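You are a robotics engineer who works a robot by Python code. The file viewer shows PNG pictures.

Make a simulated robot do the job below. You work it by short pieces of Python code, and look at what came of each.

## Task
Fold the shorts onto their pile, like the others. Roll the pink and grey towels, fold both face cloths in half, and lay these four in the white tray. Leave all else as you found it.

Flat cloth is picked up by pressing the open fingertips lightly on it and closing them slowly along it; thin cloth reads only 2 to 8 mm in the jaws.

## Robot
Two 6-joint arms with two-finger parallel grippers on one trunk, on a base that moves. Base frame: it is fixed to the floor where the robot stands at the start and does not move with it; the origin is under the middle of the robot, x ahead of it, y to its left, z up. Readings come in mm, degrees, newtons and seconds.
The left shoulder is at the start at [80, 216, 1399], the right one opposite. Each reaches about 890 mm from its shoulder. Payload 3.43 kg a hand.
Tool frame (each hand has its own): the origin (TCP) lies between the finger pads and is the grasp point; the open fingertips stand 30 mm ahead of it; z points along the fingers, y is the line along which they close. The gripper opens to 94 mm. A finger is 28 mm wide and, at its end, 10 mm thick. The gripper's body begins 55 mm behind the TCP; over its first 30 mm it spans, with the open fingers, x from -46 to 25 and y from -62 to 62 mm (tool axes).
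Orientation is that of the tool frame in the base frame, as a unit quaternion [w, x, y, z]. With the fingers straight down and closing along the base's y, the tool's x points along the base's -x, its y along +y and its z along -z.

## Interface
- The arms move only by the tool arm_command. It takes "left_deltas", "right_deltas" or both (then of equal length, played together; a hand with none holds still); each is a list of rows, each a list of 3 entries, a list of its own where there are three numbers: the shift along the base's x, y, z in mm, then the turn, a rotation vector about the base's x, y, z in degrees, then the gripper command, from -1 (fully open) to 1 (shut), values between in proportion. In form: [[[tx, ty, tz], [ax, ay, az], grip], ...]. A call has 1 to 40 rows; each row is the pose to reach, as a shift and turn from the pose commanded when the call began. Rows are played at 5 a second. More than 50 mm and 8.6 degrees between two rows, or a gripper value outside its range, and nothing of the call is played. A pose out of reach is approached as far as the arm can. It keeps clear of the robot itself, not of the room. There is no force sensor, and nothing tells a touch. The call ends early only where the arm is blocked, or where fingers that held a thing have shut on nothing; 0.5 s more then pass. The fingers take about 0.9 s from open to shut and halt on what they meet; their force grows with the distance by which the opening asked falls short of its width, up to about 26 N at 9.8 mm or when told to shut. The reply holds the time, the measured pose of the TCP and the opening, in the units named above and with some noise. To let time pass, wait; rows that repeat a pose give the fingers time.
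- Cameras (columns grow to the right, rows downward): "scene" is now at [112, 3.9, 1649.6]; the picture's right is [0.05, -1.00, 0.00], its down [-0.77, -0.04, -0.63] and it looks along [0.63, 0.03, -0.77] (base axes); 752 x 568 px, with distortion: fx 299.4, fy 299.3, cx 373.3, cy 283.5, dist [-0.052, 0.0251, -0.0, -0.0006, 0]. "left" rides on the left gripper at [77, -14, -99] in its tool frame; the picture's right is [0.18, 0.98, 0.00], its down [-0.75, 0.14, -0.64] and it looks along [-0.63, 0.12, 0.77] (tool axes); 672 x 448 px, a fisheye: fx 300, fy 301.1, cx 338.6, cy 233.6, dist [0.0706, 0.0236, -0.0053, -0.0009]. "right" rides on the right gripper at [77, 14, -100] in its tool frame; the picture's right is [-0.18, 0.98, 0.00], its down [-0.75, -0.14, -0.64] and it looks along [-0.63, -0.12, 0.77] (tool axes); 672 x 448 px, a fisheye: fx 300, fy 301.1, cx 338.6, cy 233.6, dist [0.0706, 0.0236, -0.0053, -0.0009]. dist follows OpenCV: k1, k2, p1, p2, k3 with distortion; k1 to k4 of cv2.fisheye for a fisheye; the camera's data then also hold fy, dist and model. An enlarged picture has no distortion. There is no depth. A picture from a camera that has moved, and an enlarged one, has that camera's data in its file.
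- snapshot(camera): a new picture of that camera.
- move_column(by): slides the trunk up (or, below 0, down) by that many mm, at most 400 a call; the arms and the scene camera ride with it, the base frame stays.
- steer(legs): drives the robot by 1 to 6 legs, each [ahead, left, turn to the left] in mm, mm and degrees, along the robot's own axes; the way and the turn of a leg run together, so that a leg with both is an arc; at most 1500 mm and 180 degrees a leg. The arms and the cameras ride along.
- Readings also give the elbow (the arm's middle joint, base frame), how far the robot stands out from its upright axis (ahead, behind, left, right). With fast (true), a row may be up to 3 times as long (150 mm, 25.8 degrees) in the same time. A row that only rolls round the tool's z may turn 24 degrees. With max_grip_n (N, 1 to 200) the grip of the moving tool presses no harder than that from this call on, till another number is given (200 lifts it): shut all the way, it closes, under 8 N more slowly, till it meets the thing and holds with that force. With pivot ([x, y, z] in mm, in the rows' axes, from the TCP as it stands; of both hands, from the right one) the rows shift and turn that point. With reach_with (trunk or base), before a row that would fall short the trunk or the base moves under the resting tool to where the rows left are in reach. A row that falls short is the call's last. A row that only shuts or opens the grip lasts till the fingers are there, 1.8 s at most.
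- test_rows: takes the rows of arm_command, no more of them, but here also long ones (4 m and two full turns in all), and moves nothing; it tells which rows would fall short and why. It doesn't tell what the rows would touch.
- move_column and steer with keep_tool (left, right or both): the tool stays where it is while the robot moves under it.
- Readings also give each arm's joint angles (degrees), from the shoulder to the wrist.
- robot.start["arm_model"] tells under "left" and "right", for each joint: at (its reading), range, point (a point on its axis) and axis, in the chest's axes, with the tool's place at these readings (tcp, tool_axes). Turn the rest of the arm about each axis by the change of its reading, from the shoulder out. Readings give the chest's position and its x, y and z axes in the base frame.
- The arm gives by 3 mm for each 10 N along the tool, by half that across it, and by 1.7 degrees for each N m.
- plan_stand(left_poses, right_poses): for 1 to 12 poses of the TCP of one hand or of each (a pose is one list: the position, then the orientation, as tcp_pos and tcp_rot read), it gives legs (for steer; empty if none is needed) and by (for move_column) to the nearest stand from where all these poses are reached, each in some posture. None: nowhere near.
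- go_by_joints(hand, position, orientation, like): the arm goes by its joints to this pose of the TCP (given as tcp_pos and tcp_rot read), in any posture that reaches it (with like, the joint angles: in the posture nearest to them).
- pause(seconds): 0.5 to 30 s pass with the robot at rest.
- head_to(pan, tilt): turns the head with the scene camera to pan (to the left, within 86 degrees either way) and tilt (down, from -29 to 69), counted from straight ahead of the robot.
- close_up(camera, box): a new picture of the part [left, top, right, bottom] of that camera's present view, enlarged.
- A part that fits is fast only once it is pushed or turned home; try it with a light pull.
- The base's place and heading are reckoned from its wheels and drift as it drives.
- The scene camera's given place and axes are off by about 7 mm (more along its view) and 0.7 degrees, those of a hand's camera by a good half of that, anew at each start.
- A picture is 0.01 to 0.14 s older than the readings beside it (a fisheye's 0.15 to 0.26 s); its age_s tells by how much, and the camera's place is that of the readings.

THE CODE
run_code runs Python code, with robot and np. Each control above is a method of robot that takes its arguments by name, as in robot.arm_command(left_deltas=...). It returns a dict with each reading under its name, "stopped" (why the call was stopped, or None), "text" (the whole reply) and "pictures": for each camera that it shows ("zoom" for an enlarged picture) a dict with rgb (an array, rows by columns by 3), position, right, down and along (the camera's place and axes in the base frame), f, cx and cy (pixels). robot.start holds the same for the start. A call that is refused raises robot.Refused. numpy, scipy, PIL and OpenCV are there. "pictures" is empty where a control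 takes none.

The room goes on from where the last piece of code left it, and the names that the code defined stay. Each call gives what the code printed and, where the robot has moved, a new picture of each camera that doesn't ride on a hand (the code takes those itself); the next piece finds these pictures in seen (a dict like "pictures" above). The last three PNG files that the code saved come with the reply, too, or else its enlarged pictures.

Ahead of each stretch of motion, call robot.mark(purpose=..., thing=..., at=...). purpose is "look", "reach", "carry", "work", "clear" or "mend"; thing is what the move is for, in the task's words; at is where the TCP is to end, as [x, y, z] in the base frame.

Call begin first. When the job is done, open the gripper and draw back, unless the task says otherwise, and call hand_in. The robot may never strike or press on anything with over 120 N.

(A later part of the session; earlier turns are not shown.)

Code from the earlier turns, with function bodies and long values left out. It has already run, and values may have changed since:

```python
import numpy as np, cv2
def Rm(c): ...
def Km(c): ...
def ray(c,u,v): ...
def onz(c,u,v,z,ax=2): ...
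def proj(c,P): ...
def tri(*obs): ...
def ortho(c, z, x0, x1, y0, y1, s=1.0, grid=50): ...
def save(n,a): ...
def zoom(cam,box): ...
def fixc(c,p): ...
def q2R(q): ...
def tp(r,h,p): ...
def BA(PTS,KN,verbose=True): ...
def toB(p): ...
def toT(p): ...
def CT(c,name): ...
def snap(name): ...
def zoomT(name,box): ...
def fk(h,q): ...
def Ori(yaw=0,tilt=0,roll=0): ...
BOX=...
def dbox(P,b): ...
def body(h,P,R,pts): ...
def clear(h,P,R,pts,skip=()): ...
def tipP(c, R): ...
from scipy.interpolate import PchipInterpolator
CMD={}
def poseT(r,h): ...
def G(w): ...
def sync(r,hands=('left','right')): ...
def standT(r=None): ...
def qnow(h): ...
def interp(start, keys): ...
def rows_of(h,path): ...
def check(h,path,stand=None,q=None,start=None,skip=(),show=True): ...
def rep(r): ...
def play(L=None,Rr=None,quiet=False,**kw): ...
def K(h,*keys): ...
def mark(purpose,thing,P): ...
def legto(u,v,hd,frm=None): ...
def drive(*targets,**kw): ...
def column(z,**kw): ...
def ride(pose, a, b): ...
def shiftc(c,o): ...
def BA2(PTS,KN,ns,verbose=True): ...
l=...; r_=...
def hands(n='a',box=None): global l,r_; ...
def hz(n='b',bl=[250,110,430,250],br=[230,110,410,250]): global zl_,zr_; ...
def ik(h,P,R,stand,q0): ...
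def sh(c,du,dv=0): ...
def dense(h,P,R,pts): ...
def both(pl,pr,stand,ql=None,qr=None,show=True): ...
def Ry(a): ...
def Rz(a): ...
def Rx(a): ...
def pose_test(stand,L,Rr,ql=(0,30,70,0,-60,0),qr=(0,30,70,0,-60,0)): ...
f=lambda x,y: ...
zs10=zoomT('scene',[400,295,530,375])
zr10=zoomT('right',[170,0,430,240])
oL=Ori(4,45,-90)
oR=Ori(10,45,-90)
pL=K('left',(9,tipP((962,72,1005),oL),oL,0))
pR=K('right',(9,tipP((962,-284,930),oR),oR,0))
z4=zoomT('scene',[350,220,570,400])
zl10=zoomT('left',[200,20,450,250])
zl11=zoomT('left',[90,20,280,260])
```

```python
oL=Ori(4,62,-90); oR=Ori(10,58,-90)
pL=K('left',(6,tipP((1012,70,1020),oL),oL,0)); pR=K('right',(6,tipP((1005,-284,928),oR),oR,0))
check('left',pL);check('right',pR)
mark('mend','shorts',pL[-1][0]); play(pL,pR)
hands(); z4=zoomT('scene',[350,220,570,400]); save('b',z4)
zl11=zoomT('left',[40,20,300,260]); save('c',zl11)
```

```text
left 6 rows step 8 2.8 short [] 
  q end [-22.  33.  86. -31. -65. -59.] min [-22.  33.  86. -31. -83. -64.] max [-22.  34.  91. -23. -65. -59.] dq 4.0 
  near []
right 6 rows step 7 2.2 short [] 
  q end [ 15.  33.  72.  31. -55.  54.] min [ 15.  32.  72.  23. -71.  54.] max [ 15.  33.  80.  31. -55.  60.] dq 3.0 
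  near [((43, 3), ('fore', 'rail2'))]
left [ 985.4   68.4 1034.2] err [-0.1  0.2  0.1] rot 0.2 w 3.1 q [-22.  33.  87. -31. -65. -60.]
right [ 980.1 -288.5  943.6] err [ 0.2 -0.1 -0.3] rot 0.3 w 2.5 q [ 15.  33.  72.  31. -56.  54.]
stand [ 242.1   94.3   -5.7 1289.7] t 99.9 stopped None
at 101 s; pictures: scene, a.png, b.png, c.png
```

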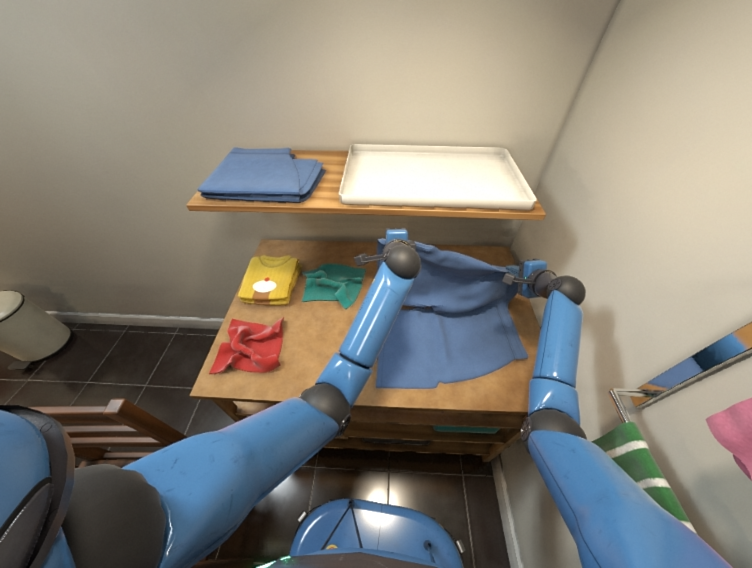

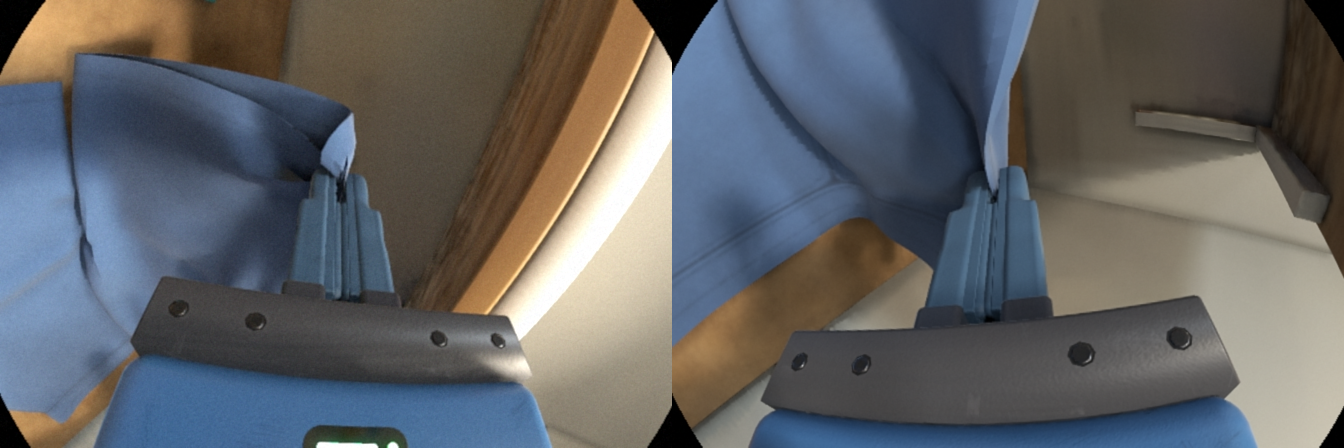

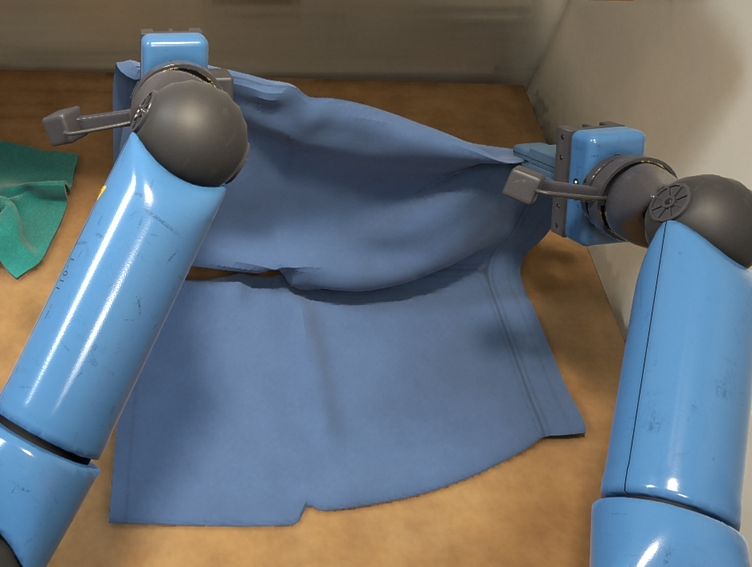

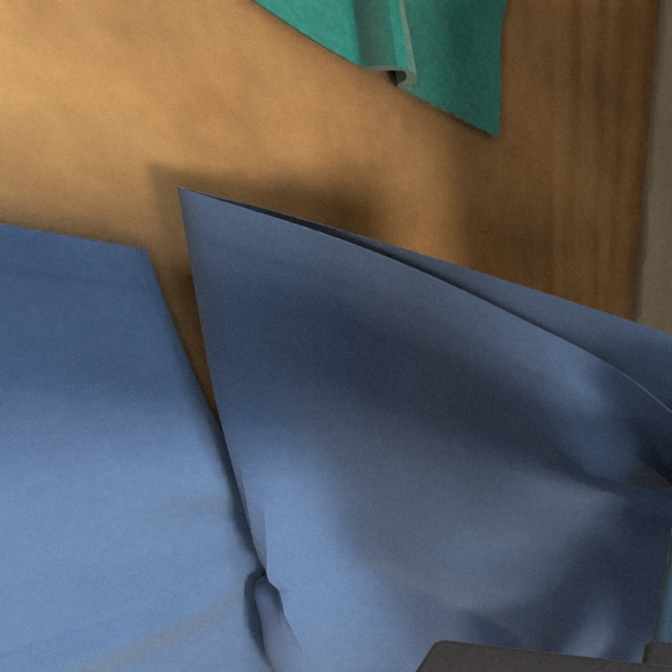

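```python
def tipC(c,R): return np.array(c,float)-R@np.array([0,0,30.])
kl=[];kr=[]
for i,a in enumerate((84,68,50,32,16,4.5)):
    f=i/5; ol=Ori(3,62-10*f,-90); orr=Ori(10+3*f,58-6*f,-90); ar=np.radians(a); ar2=np.radians(a+2.2*f)
    kl.append((2 if i==0 else 3,tipC((1003-261*np.cos(ar),70+2*f,745+259*np.sin(ar)),ol),ol,0))
    kr.append((2 if i==0 else 3,tipC((1010-178*np.cos(ar2),-284+5*f,745+178*np.sin(ar2)),orr),orr,0))
pL=K('left',*kl); pR=K('right',*kr)
check('left',pL);check('right',pR); print(pL[-1][0],pR[-1][0])
mark('mend','shorts',pL[-1][0]); play(pL,pR)
hands(); z4=zoomT('scene',[350,270,570,420]); save('b',z4); save('o',ortho(z4,748,620,1120,-450,200,s=1.4))
```

```text
left 17 rows step 28 0.7 short [] 
  q end [-42.  -6.  99. -43. -63. -30.] min [-42.  -6.  90. -43. -75. -60.] max [-23.  30. 114. -31. -63. -30.] dq 4.0 
  near [((32, 16), ('body', 'table'))]
right 17 rows step 19 0.4 short [] 
  q end [ 23.   7.  85.  39. -56.  36.] min [ 15.   7.  74.  32. -63.  36.] max [ 23.  32.  93.  39. -56.  54.] dq 4.0 
  near [((-9, 15), ('fore', 'rail2')), ((29, 16), ('body', 'table'))]
[719.2  70.8 783.8] [ 810.2 -284.3  784.2]
left [718.9  70.9 784.5] err [-0.3  0.2  0.7] rot 0.4 w 3.1 q [-42.  -6. 100. -43. -63. -30.]
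right [ 809.7 -284.7  784.3] err [-0.5 -0.4  0.1] rot 0.2 w 2.5 q [ 23.   8.  85.  40. -56.  36.]
stand [ 241.7   94.3   -5.7 1289.8] t 104.4 stopped None
at 105 s; pictures: scene, a.png, b.png, o.png
```

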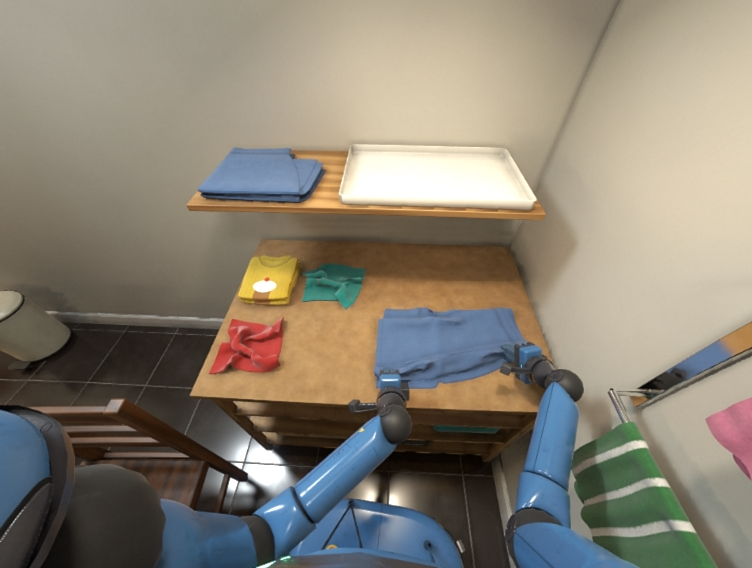

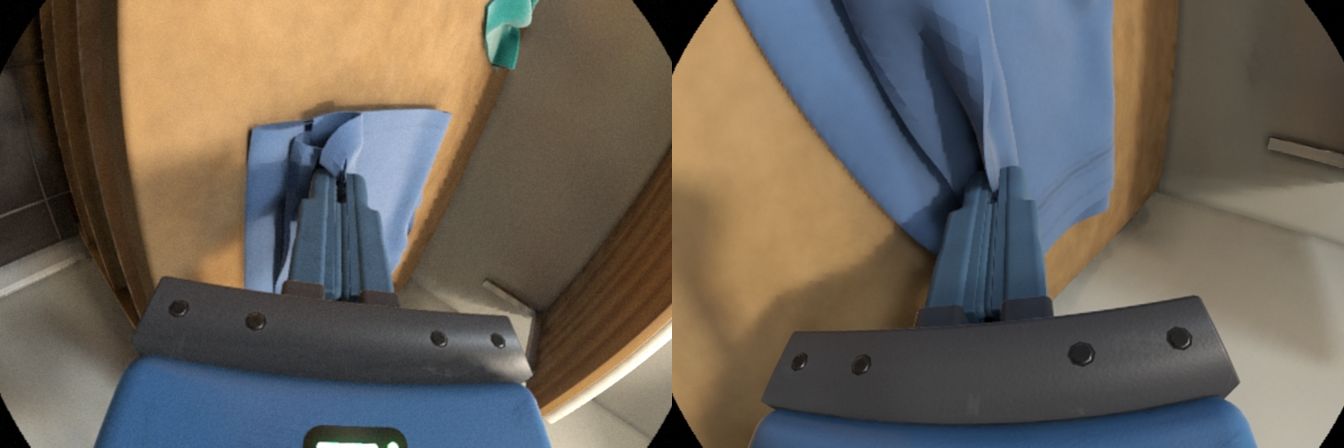

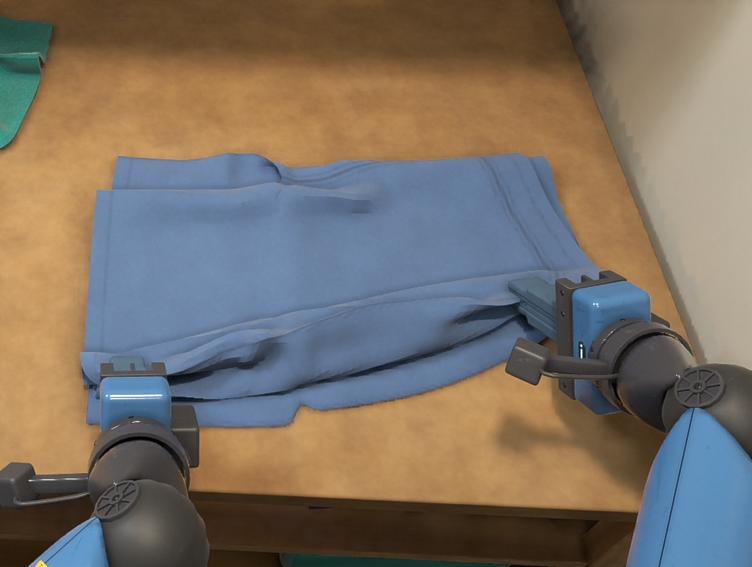

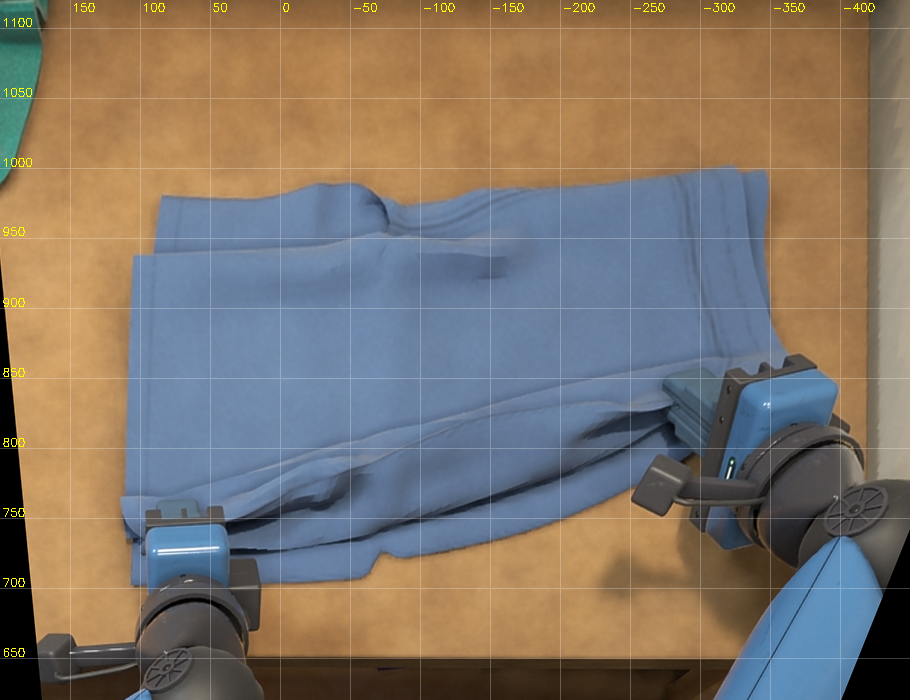

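```python
def safe(h,p,lim=8,ignore=(),**kw):
    stand=kw.get('stand') or standT(); q=kw.get('q',qnow(h)); check(h,p,**kw); ok=True
    for P,R,w in p:
        q,e,pts=ik(h,P,R,stand,q)
        if e>3: ok=False
        for d,a,b in clear(h,P,R,pts):
            if d<lim and (a,b) not in ignore: ok=False
    return ok
def go(L=None,Rr=None,lim=8,ignore=(),apart=8,**kw):
    ok=True
    if L: ok&=safe('left',L,lim,ignore)
    if Rr: ok&=safe('right',Rr,lim,ignore)
    ok&=both(L or [CMD['left']],Rr or [CMD['right']],standT())[0]>=apart
    if ok:
        n=max(len(L or []),len(Rr or []))
        d={h+'_deltas':rows_of(h,(p+[p[-1]]*(n-len(p)))[:40]) for h,p in (('left',L),('right',Rr)) if p}
        t=robot.test_rows(**d)['text']
        if 'every row' not in t: print(t); ok=False
    if not ok: print('NOT PLAYED'); raise SystemExit
    return play(L,Rr,**kw)
ol=Ori(3,66,-90); orr=Ori(4,60,-90)
pL=K('left',(6,tipC((870,71,925),Ori(3,58,-90)),Ori(3,58,-90),0),(7,tipC((1028,70,1022),ol),ol,0))
pR=K('right',(6,tipC((910,-280,875),Ori(4,56,-90)),Ori(4,56,-90),0),(7,tipC((1022,-281,930),orr),orr,0))
BOX['rail2']=([-300,-440,700],[625,-352,1030])
mark('mend','shorts',pL[-1][0]); go(pL,pR,ignore=[('fore','rail2')])
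hands(); z4=zoomT('scene',[350,220,570,400]); save('b',z4)
```

```text
left 13 rows step 37 1.1 short [] 
  q end [-21.  33.  84. -33. -59. -58.] min [-40.  -4.  84. -42. -69. -59.] max [-21.  33. 107. -32. -59. -35.] dq 5.0 
  near [((37, 12), ('body', 'shelf'))]
right 13 rows step 25 1.6 short [] 
  q end [ 12.  33.  71.  25. -49.  61.] min [ 12.   8.  71.  25. -57.  41.] max [ 22.  33.  92.  37. -49.  62.] dq 5.0 
  near [((5, 0), ('fore', 'rail2'))]
  arms apart (198, 12)
left [1000.9   68.5 1034. ] err [ 0.3 -0.  -0.2] rot 0.2 w 3.1 q [-22.  33.  84. -33. -59. -58.]
right [ 996.1 -282.7  945.2] err [0.  0.1 0.2] rot 0.3 w 2.5 q [ 12.  33.  71.  25. -49.  61.]
stand [ 242.2   94.3   -5.7 1289.7] t 108.2 stopped None
at 110 s; pictures: scene, a.png, b.png
```

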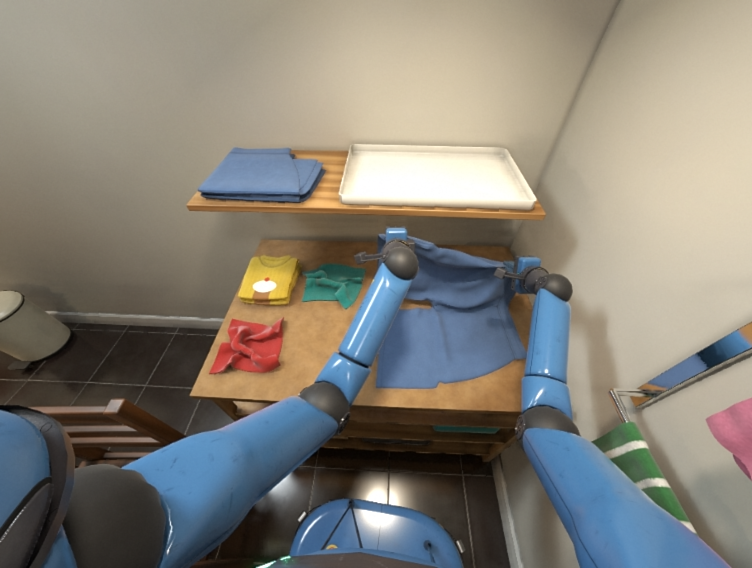

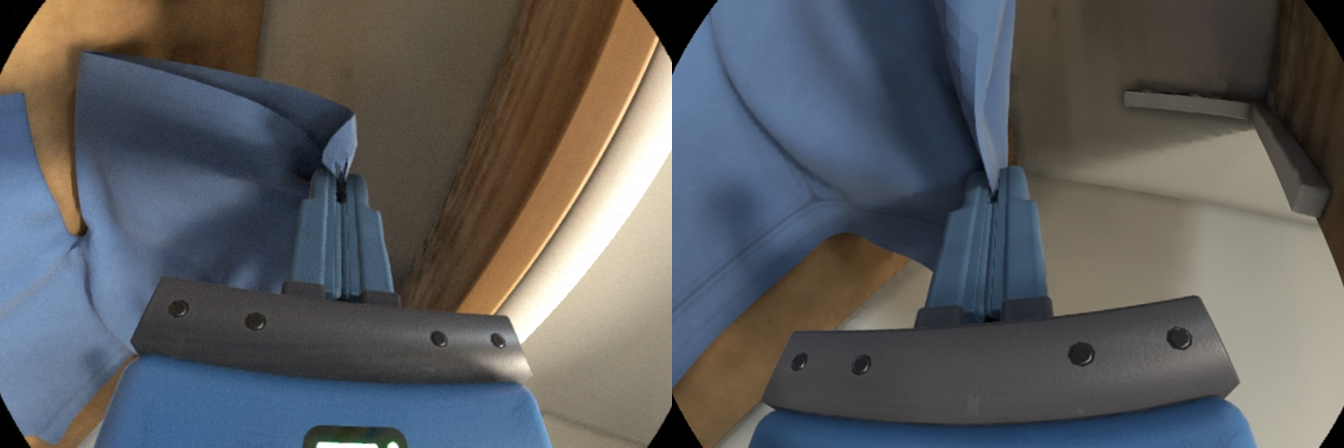

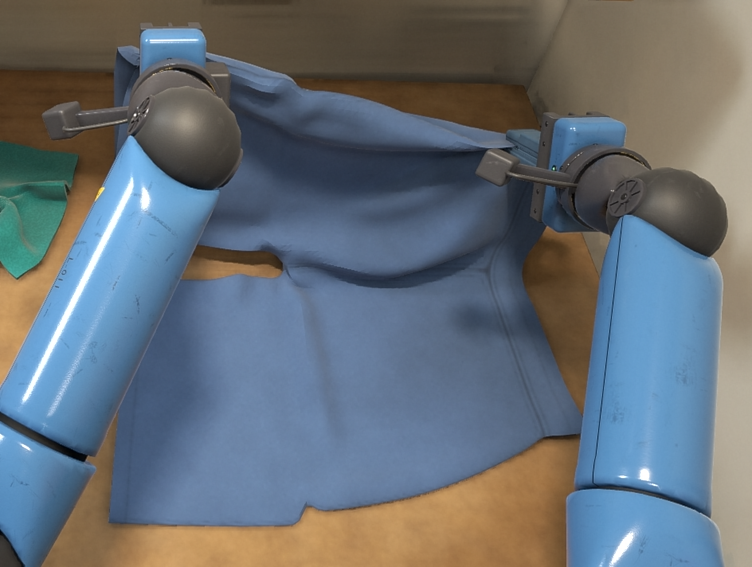

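```python
print(onz(l,81,52,1028,0),onz(l,24,93,743))
kl=[];kr=[]
for i,(a,b) in enumerate((((1006,997),(1005,918)),((965,952),(978,890)),((890,885),(925,846)),((815,822),(875,803)),((745,766),(832,766)))):
    f=i/4; ol=Ori(3,64-10*f,-90); orr=Ori(3,60-6*f,-90)
    kl.append((3,tipC((a[0],68+3*f,a[1]),ol),ol,0)); kr.append((3,tipC((b[0],-281+4*f,b[1]),orr),orr,0))
pL=K('left',*kl); pR=K('right',*kr)
mark('mend','shorts',pL[-1][0]); go(pL,pR)
hands(); z4=zoomT('scene',[350,270,570,420]); save('b',z4); save('o',ortho(z4,748,620,1120,-450,200,s=1.4))
```

```text
[1028.   114.9  786.2] [989.   84.3 743. ]
left 15 rows step 35 0.8 short [] 
  q end [-43.  -6.  98. -46. -62. -27.] min [-43.  -6.  84. -46. -62. -58.] max [-22.  32.  99. -32. -59. -27.] dq 4.0 
  near [((28, 14), ('body', 'table')), ((41, 0), ('body', 'shelf'))]
right 15 rows step 24 0.5 short [] 
  q end [ 19.   3.  89.  32. -46.  49.] min [ 12.   3.  72.  24. -49.  49.] max [ 19.  32.  89.  32. -46.  62.] dq 3.0 
  near [((21, 14), ('fore', 'rail2')), ((26, 14), ('body', 'table'))]
  arms apart (188, 14)
left [720.1  69.5 783.7] err [-0.7 -0.2  0.1] rot 0.4 w 3.1 q [-43.  -6.  98. -46. -62. -27.]
right [ 806.9 -278.3  784.1] err [-0.8 -0.   0.5] rot 0.4 w 2.5 q [ 19.   3.  89.  32. -46.  49.]
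stand [ 241.6   94.5   -5.7 1289.8] t 113.0 stopped None
at 113 s; pictures: scene, a.png, b.png, o.png
```

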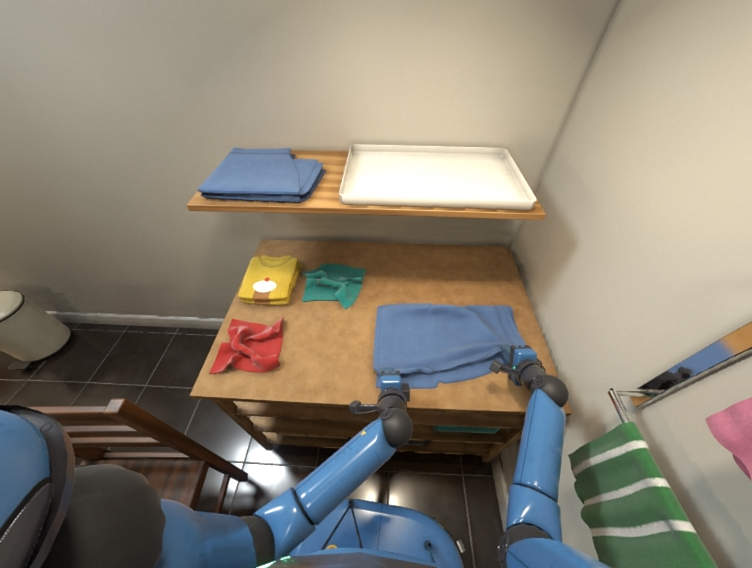

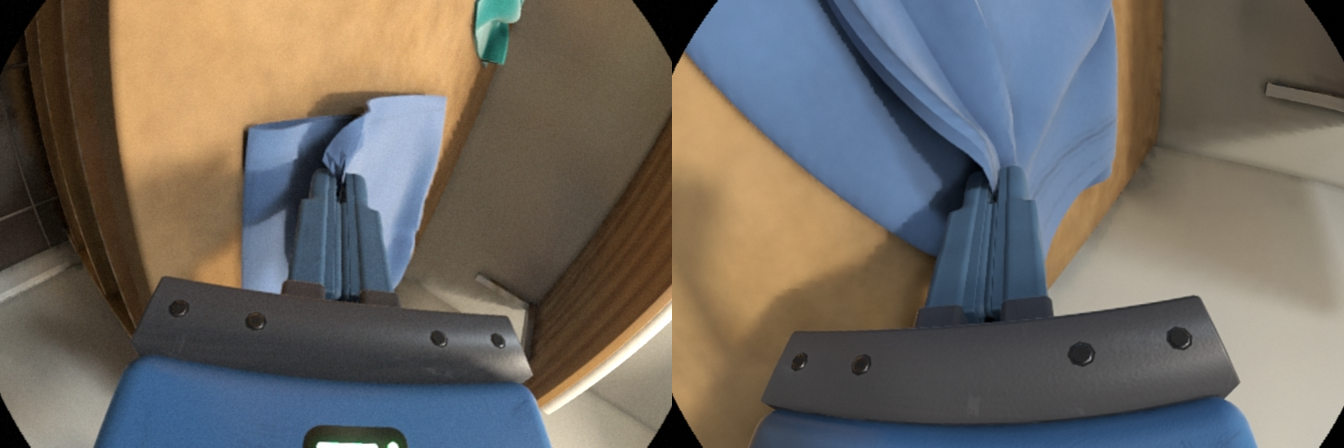

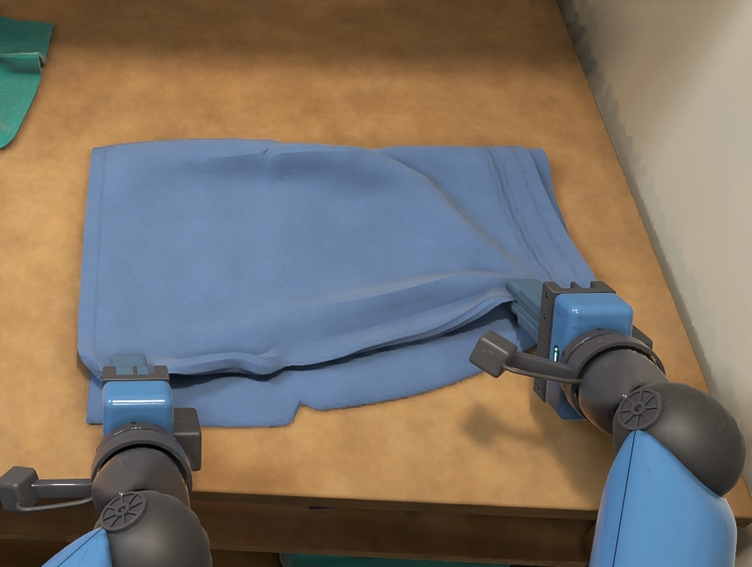

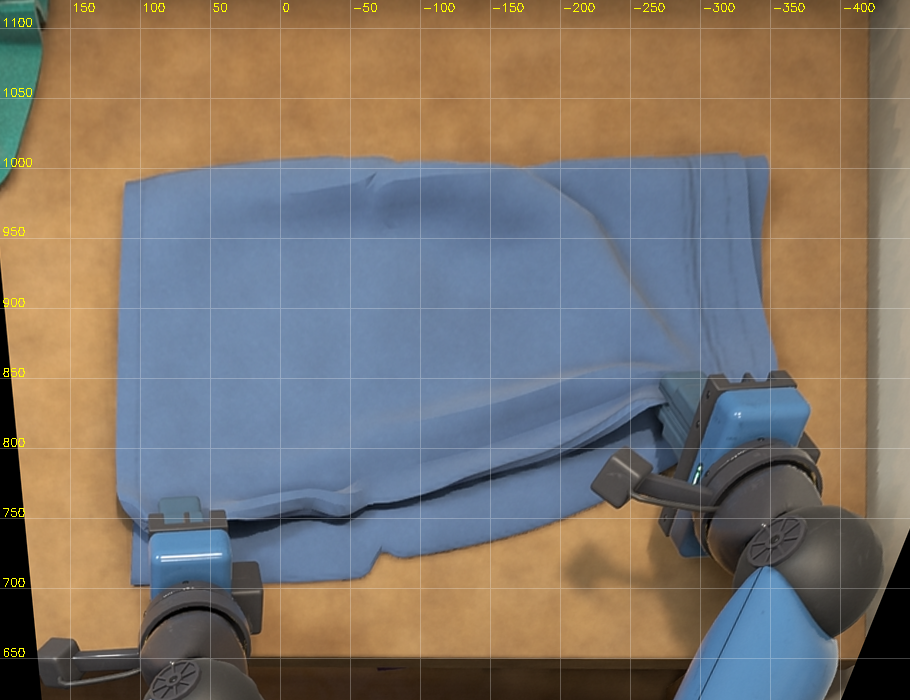

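```python
PL,PR=CMD['left'][0].copy(),CMD['right'][0].copy()
pL=K('left',(2,PL+[-10,-3,0],None,0),(1,PL+[-10,-3,1],None,20),(1,None,None,20),(3,PL+[-45,-3,16],None,22),(3,PL+[-55,0,70],Ori(3,45,-75),40))
pR=K('right',(2,PR+[-6,-2,0],None,0),(1,PR+[-6,-2,1],None,20),(1,None,None,20),(3,PR+[-41,2,16],None,22),(3,PR+[-55,35,70],Ori(3,45,-75),40))
mark('clear','shorts',pL[-1][0]); go(pL,pR)
hands(); z4=zoomT('scene',[350,270,570,420]); save('b',z4); save('o',ortho(z4,746,620,1120,-450,200,s=1.4))
```

```text
left 10 rows step 23 5.8 short [] 
  q end [-47.  -8. 118. -36. -82. -23.] min [-50. -10.  99. -48. -82. -26.] max [-44.  -6. 118. -36. -62. -23.] dq 5.0 
  near [((31, 0), ('body', 'table'))]
right 10 rows step 28 5.8 short [] 
  q end [ 16.  -3. 112.  18. -69.  50.] min [ 16.  -3.  89.  18. -69.  49.] max [ 22.   3. 112.  32. -46.  50.] dq 7.0 
  near [((18, 1), ('fore', 'rail2')), ((26, 0), ('body', 'table')), ((38, 8), ('body', 'rail2'))]
  arms apart (166, 9)
left [665.4  69.3 853.6] err [-0.4 -0.4 -0. ] rot 0.3 w 40.3 q [-48.  -8. 118. -36. -83. -23.]
right [ 751.8 -243.7  854. ] err [-0.9 -0.5  0.4] rot 0.2 w 40.6 q [ 16.  -3. 112.  19. -69.  50.]
stand [ 241.9   94.1   -5.7 1289.7] t 115.6 stopped None
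at 116 s; pictures: scene, a.png, b.png, o.png
```

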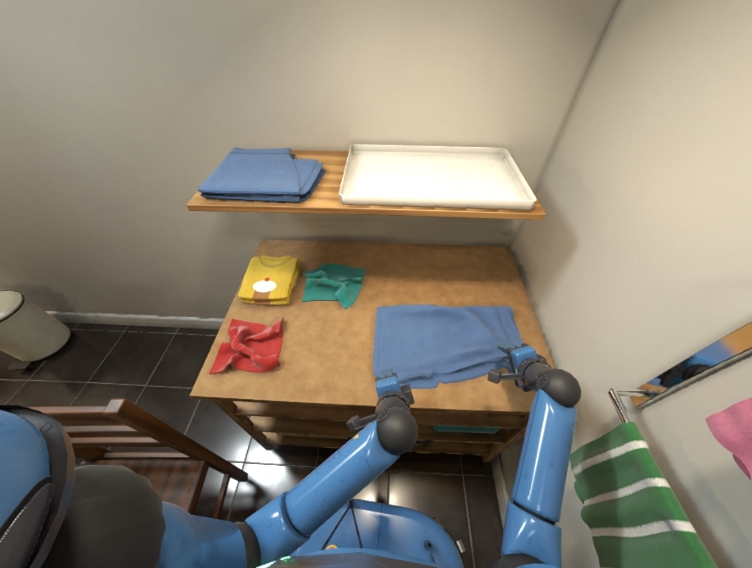

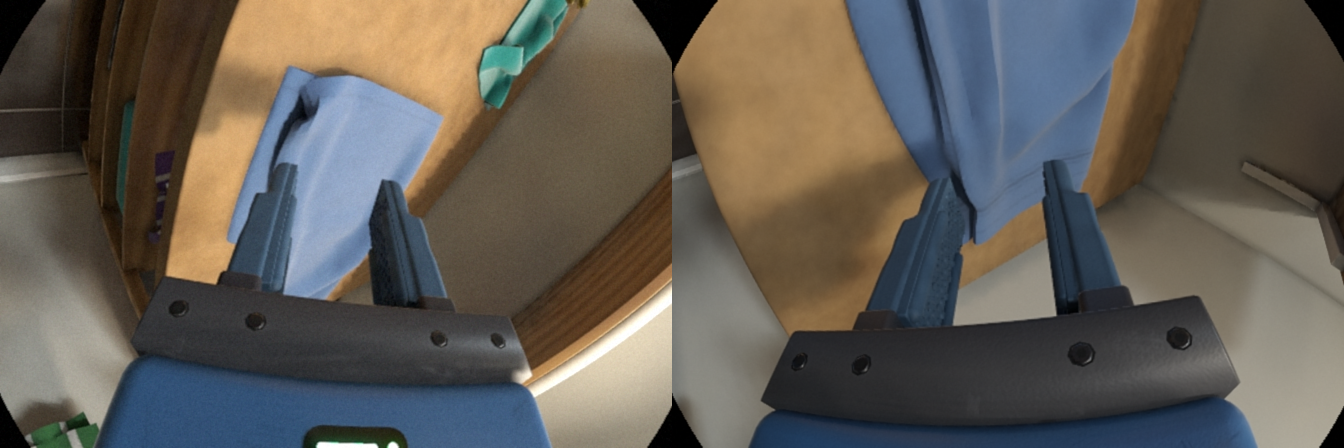

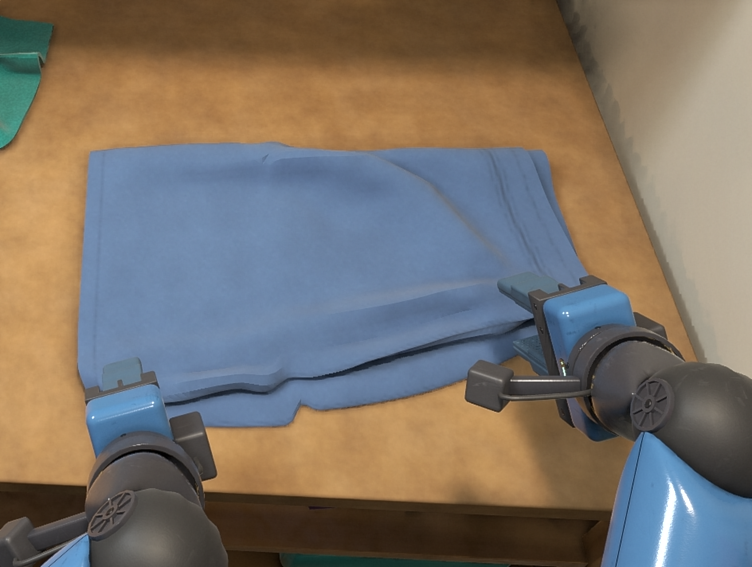

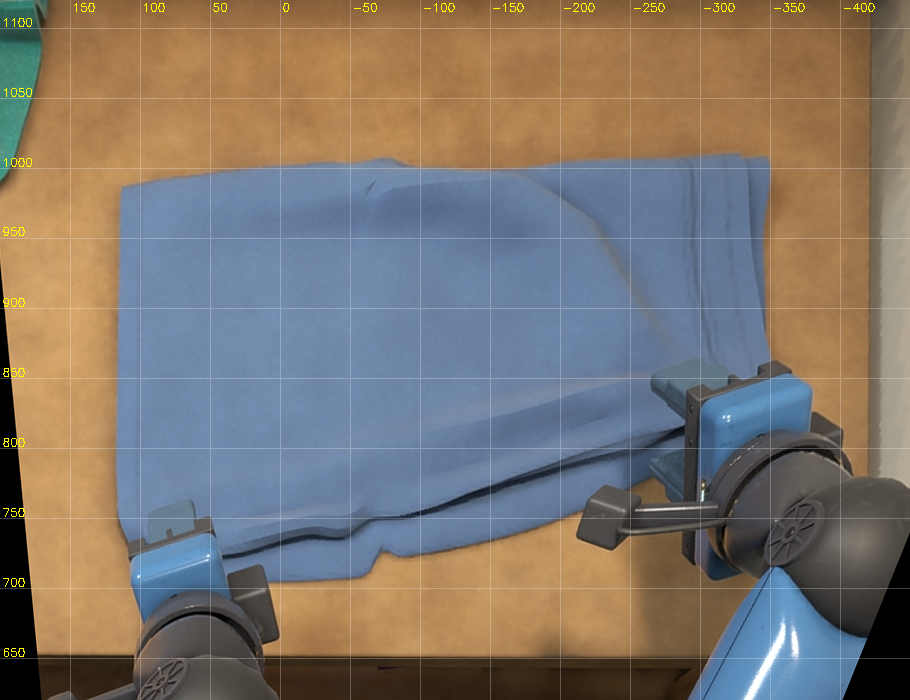

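```python
STA=(355,150,-15,1265)
oL=Ori(2,22); oR=Ori(12,42)
pose_test(STA,(tipP((978,-82,743),oL),oL),(tipP((738,-78,741),oR),oR))
s_now=standT(); STA=STA[:3]+(s_now[3],)
pose_test(STA,(tipP((978,-82,743),oL),oL),(tipP((738,-78,741),oR),oR))
preL=[tipP((965,-82,825),oL),oL,56]; preR=[tipP((728,-80,810),oR),oR,60]
aL=ride(preL,STA,s_now); aR=ride(preR,STA,s_now); print(aL[0],aR[0])
pL=K('left',(6,[830,70,875],Ori(8,33,-38),50),(6,*aL)); pR=K('right',(6,[650,-170,855],Ori(12,44,-38),50),(6,*aR))
check('left',pL);check('right',pR);both(pL,pR,s_now)
```

```text
left [-30.  44.  41. -17. -70.  51.] 0.0 [(78, 'body', 'table'), (127, 'fore', 'shelf')]
  right [ -7. -22. 120.  15. -59. -23.] 0.0 [(57, 'body', 'table'), (181, 'shoulder', 'rail1')]
  arms apart (103, 0)
  left [-30.  47.  31. -18. -64.  53.] 0.0 [(78, 'body', 'table'), (127, 'fore', 'shelf')]
  right [ -7. -22. 116.  16. -55. -24.] 0.0 [(57, 'body', 'table'), (181, 'shoulder', 'rail1')]
  arms apart (103, 0)
[883.  -35.9 858.1] [638.1 -76.1 841.7]
left 12 rows step 36 7.1 short [] 
  q end [-31.  40.  58. -16. -84.  48.] min [-42.  -3.  58. -33. -88. -22.] max [-27.  40. 115. -16. -83.  48.] dq 9.0 
  near []
right 12 rows step 27 7.5 short [] 
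  q end [ -6. -23. 129.  15. -67. -22.] min [ -6. -23. 116.  15. -70. -22.] max [ 17.  -7. 130.  23. -67.  42.] dq 8.0 
  near []
  arms apart (101, 11)
at 116 s; pictures: none, as the robot has not moved
```

```python
mark('reach','shorts',preR[0]); go(pL,pR,quiet=True)
drive((STA[0]+12,STA[1]+2,STA[2]))
hands()
save('o',np.vstack([ortho(l,750,920,1040,-200,40,s=3.5,grid=20),ortho(r_,744,680,800,-200,40,s=3.5,grid=20)]))
```

```text
left 12 rows step 36 7.1 short [] 
  q end [-31.  40.  58. -16. -84.  48.] min [-42.  -3.  58. -33. -88. -22.] max [-27.  40. 115. -16. -83.  48.] dq 9.0 
  near []
right 12 rows step 27 7.5 short [] 
  q end [ -6. -23. 129.  15. -67. -22.] min [ -6. -23. 116.  15. -70. -22.] max [ 17.  -7. 130.  23. -67.  42.] dq 8.0 
  near []
  arms apart (101, 11)
left [975.8 -80.5 859.5] err [0. 0. 0.] rot 0.0 w 55.2 q [-31.  40.  58. -16. -84.  48.]
right [728.1 -81.5 842.2] err [0. 0. 0.] rot 0.0 w 58.6 q [ -6. -22. 129.  15. -67. -22.]
stand [ 363.4  150.5  -15.1 1289.8] t 121.0 stopped None
at 121 s; pictures: scene, a.png, o.png
```

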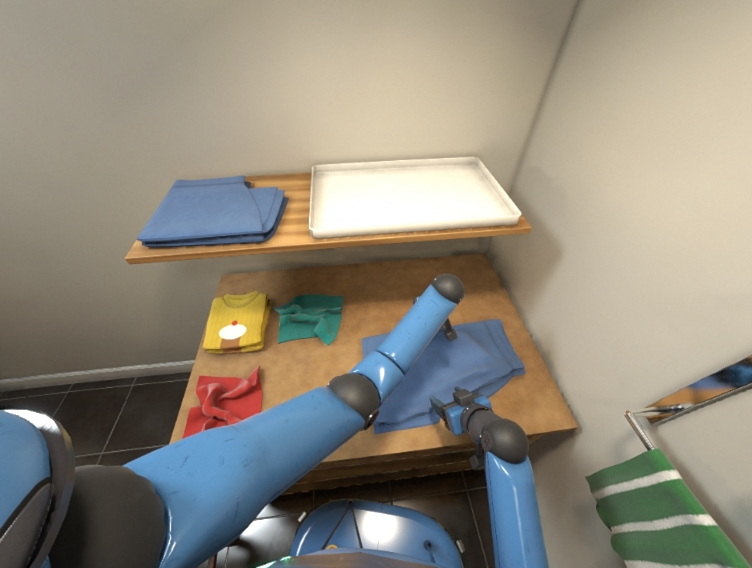

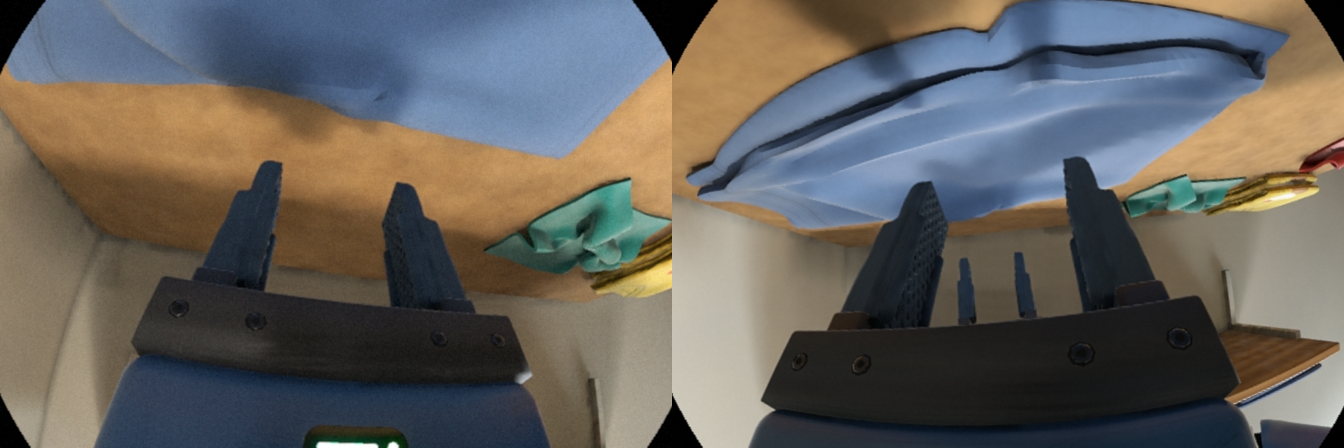

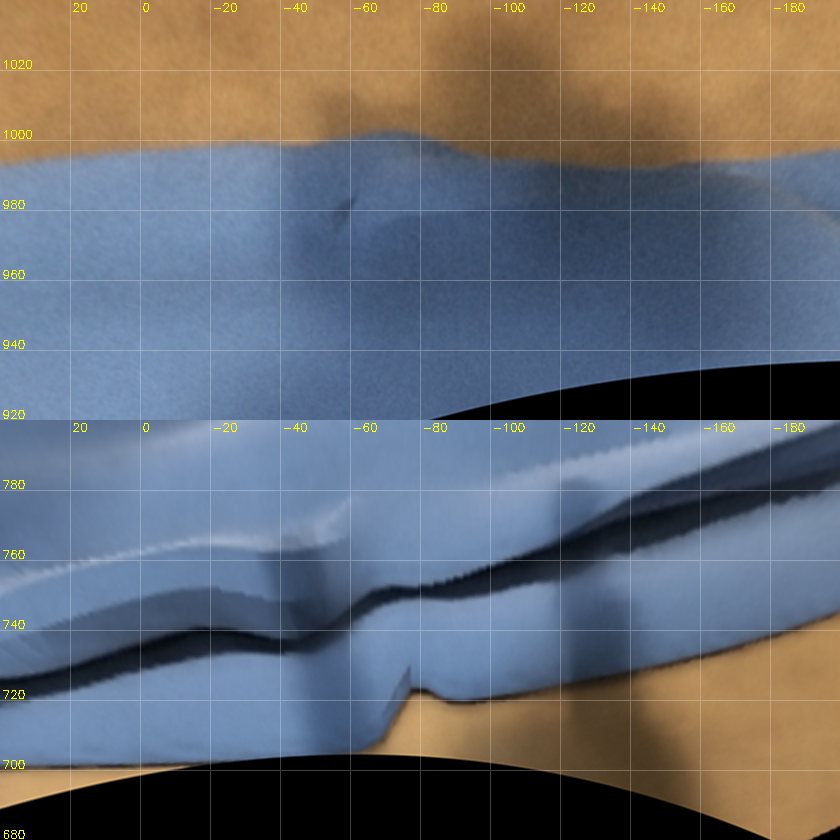

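```python
oR=Ori(15,42)
gL=tipP((974,-82,743),oL); gR=tipP((736,-82,740.2),oR)
pL=K('left',(3,gL+[-2,0,20],oL,56),(3,gL,oL,56),(6,None,None,0),(1,None,None,0))
pR=K('right',(3,gR+[-8,0,12],oR,60),(3,gR,oR,60),(6,None,None,0),(1,None,None,0))
mark('work','shorts',gR); go(pL,pR)
hands(); 
save('b',np.hstack([zoomT('left',[210,80,470,260])['rgb'][::-1,::-1],zoomT('right',[200,70,480,260])['rgb'][::-1,::-1]]))
```

```text
left 13 rows step 27 0.0 short [] 
  q end [-31.  43.  38. -18. -67.  53.] min [-31.  40.  38. -18. -79.  49.] max [-31.  43.  54. -17. -67.  53.] dq 5.0 
  near []
right 13 rows step 26 1.0 short [] 
  q end [ -4. -23. 116.  21. -56. -32.] min [ -5. -24. 116.  17. -63. -32.] max [ -3. -23. 125.  21. -56. -26.] dq 3.0 
  near []
  arms apart (99, 12)
left [977.9 -81.7 778. ] err [2.2 0.3 1.9] rot 0.4 w 7.1 q [-31.  43.  39. -18. -67.  53.]
right [729.3 -83.4 773.8] err [2.6 1.1 1.9] rot 0.6 w 4.3 q [ -4. -23. 116.  21. -56. -32.]
stand [ 365.3  152.   -15.  1289.8] t 127.0 stopped None
at 127 s; pictures: scene, a.png, b.png
```

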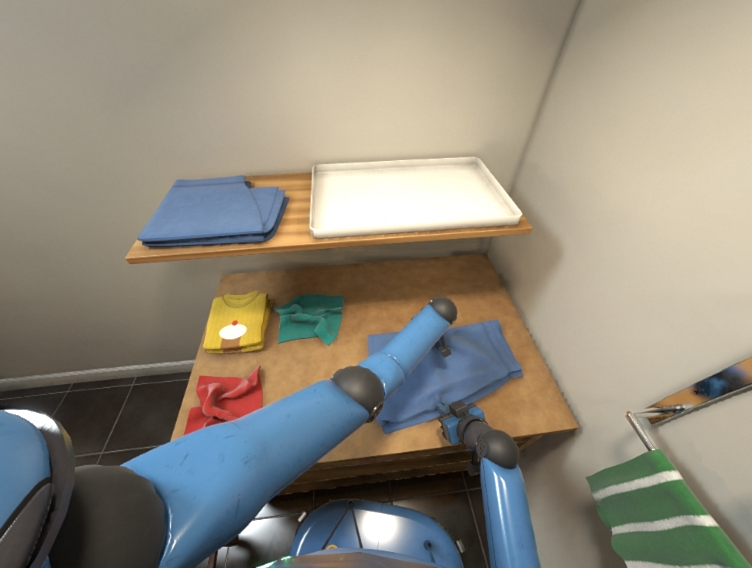

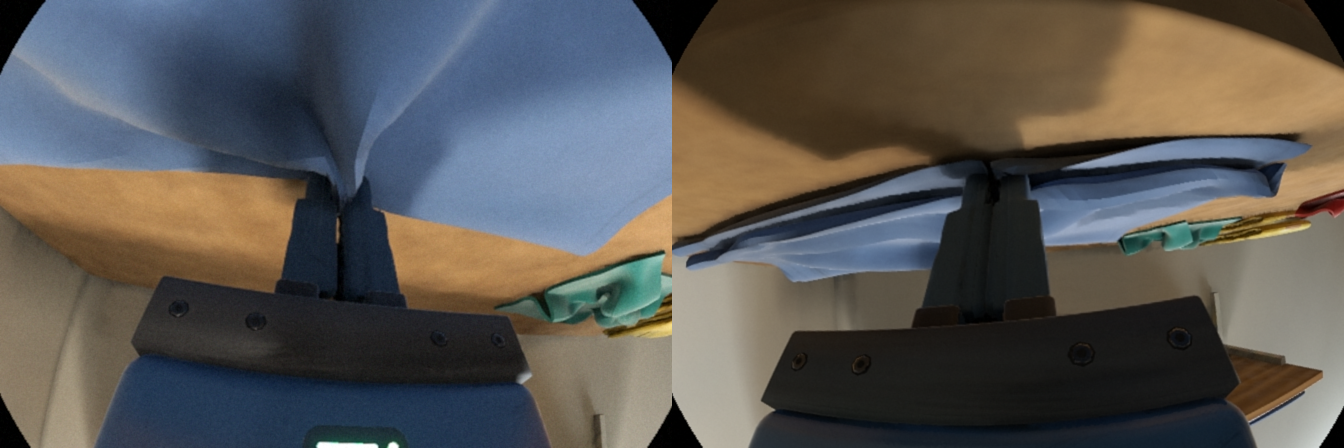

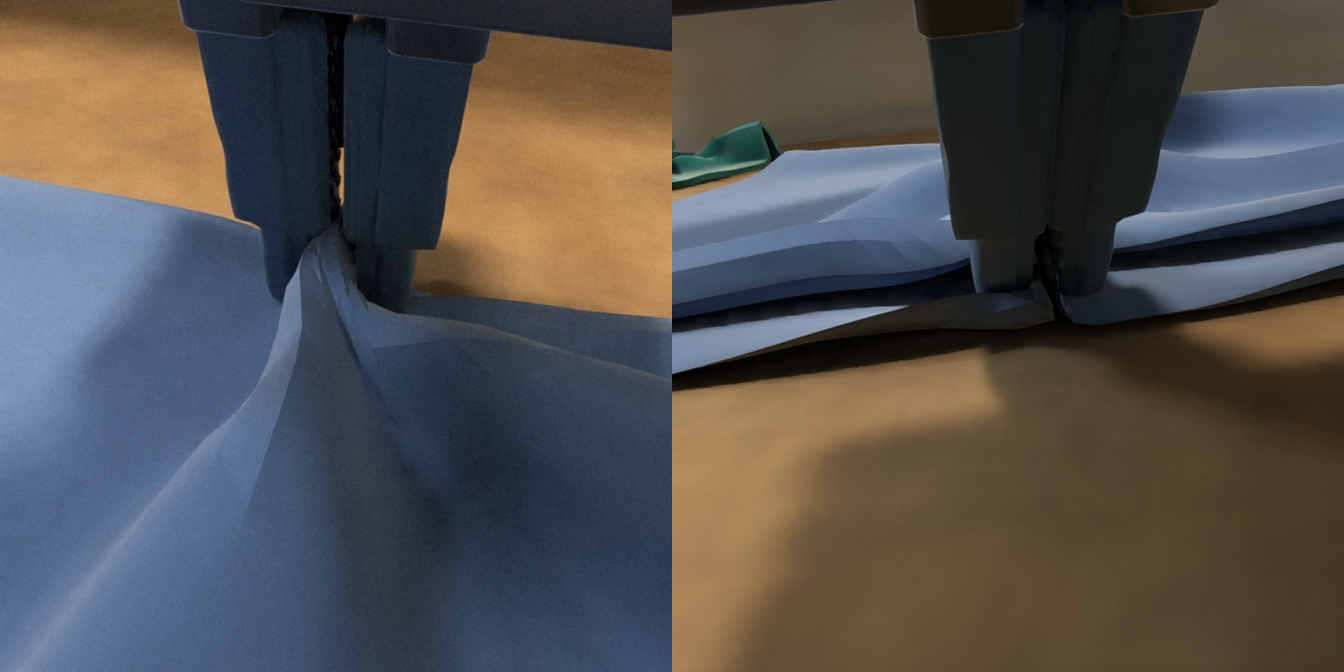

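```python
oR3=Ori(3,42); oL3=Ori(2,24)
pL=K('left',(6,tipP((968,-82,815),oL3),oL3,0)); pR=K('right',(6,tipP((727,-82,812),oR3),oR3,0))
mark('carry','shorts',pR[-1][0]); go(pL,pR)
hands(); z4=zoomT('scene',[330,290,570,470]); save('o',z4)
```

```text
left 6 rows step 12 0.3 short [] 
  q end [-33.  39.  59. -18. -82.  50.] min [-33.  39.  43. -18. -82.  50.] max [-32.  42.  59. -18. -70.  53.] dq 4.0 
  near []
right 6 rows step 12 2.0 short [] 
  q end [-11. -25. 131.   5. -64.  -7.] min [-11. -25. 119.   5. -64. -28.] max [ -4. -24. 131.  19. -57.  -7.] dq 4.0 
  near []
  arms apart (93, 5)
left [970.1 -80.8 846.6] err [ 1.5  1.1 -1.5] rot 0.3 w 6.8 q [-32.  38.  59. -18. -82.  50.]
right [720.3 -81.5 843.9] err [3.  1.  0.2] rot 0.1 w 4.0 q [-12. -25. 131.   5. -64.  -7.]
stand [ 366.3  151.5  -15.  1289.7] t 128.7 stopped None
at 129 s; pictures: scene, a.png, o.png
```

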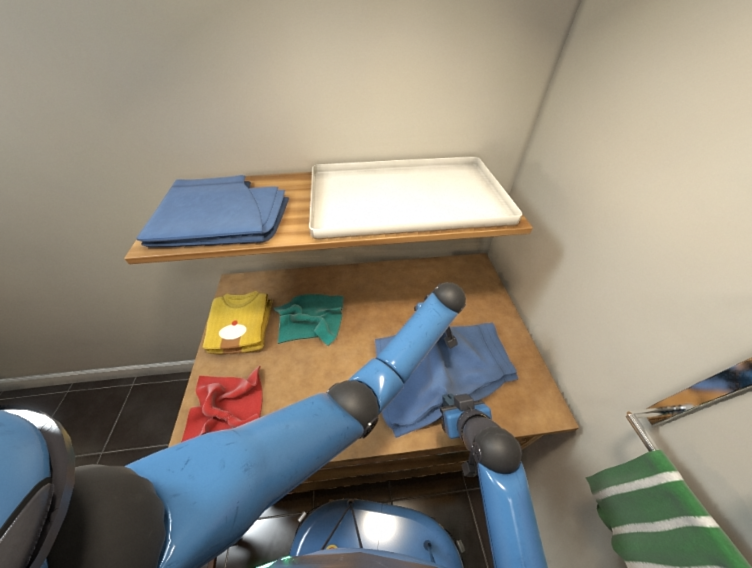

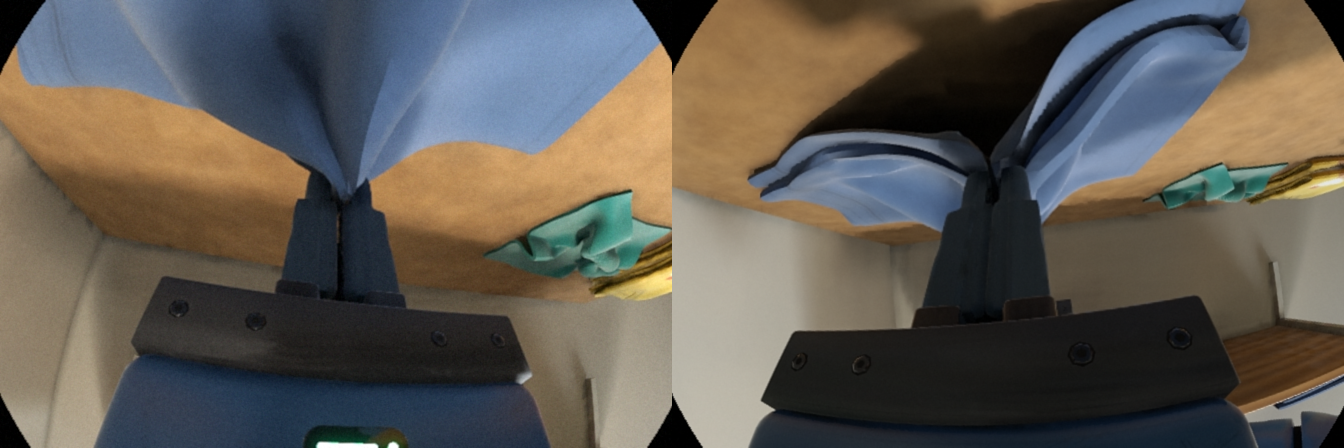

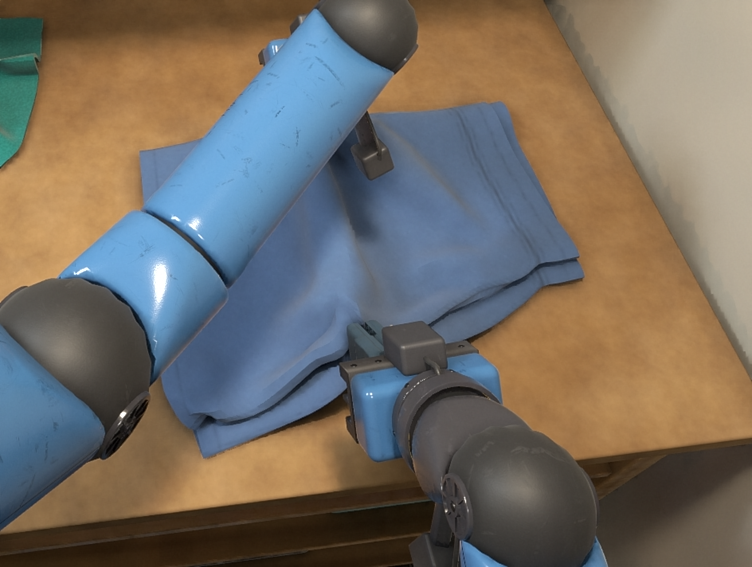

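```python
mark('carry','shorts',[1065,450,1160])
column(1505)
R0L,R0R=Ori(0,24),Ori(0,40); HALF=120.5
def pair(C,phi,p,w=0,half=None,R0=None):
    half=HALF if half is None else half; a,b=R0 or (R0L,R0R)
    M=Rz(phi)@Rx(-p); d=Rz(phi)@np.array([half,0,0]); C=np.array(C,float)
    RL,RR=M@a,M@b
    return [C+d-RL@[14,0,30],RL,w],[C-d-RR@[14,0,30],RR,w]
def pairpath(keys,start,**kw):
    # keys (n,C,phi,p); interpolated in these coordinates
    ts=np.cumsum([0]+[k[0] for k in keys]); V=np.array([list(start[0])+[start[1],start[2]]]+[list(k[1])+[k[2],k[3]] for k in keys],float)
    X=PchipInterpolator(ts,V)(np.arange(1,ts[-1]+1)); o=[pair(x[:3],x[3],x[4],**kw) for x in X]
    return [a for a,b in o],[b for a,b in o]
s_now=standT()
cl=CMD['left'][0]+CMD['left'][1]@[14,0,30]; cr=CMD['right'][0]+CMD['right'][1]@[14,0,30]; C0=(cl+cr)/2; print(cl,cr)
STB=(392,212,6,s_now[3])
Cq=ride([np.array([905,450,1465.]),np.eye(3)],STB,s_now)[0]; phq=90-(STB[2]-s_now[2]); print(Cq,phq)
pL,pR=pairpath([(5,[845,-45,1130],12,8),(6,[865,70,1320],42,32),(6,Cq,phq,55)],(C0,0,0))
qL=check('left',pL);qR=check('right',pR);both(pL,pR,s_now)
hands()
```

```text
left [ 970.2  -80.9 1061.1] err [0. 0. 0.] rot 0.0 w 6.8 q [-32.  38.  59. -18. -82.  50.]
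right [ 720.   -82.  1057.8] err [0. 0. 0.] rot 0.0 w 4.0 q [-12. -25. 131.   5. -64.  -7.]
stand [ 366.6  151.4  -15.  1504.7] t 132.0 stopped None
[ 969.4  -80.8 1028. ] [ 729.5  -81.4 1026.1]
[ 930.9  189.8 1465. ] 69.0
left 17 rows step 48 7.2 short [(8, 11), (9, 30), (10, 47), (11, 61), (12, 72), (13, 79)] 
  q end [   5.   45.  143.  -20. -115.   71.] min [ -32.   29.   65.  -20. -115.   48.] max [  5.  45. 143. -13. -85.  71.] dq 8.0 
  near [((39, 0), ('body', 'shelf'))]
right 17 rows step 37 7.2 short [(5, 18), (6, 39), (7, 53), (8, 60), (9, 51), (10, 46)] 
  q end [ -30.   41.  137.   10. -114.  -66.] min [ -30.  -24.  134.   -3. -115.  -66.] max [-14.  41. 147.  10. -70.  -3.] dq 7.0 
  near []
  arms apart (78, 3)
at 134 s; pictures: scene, a.png
```

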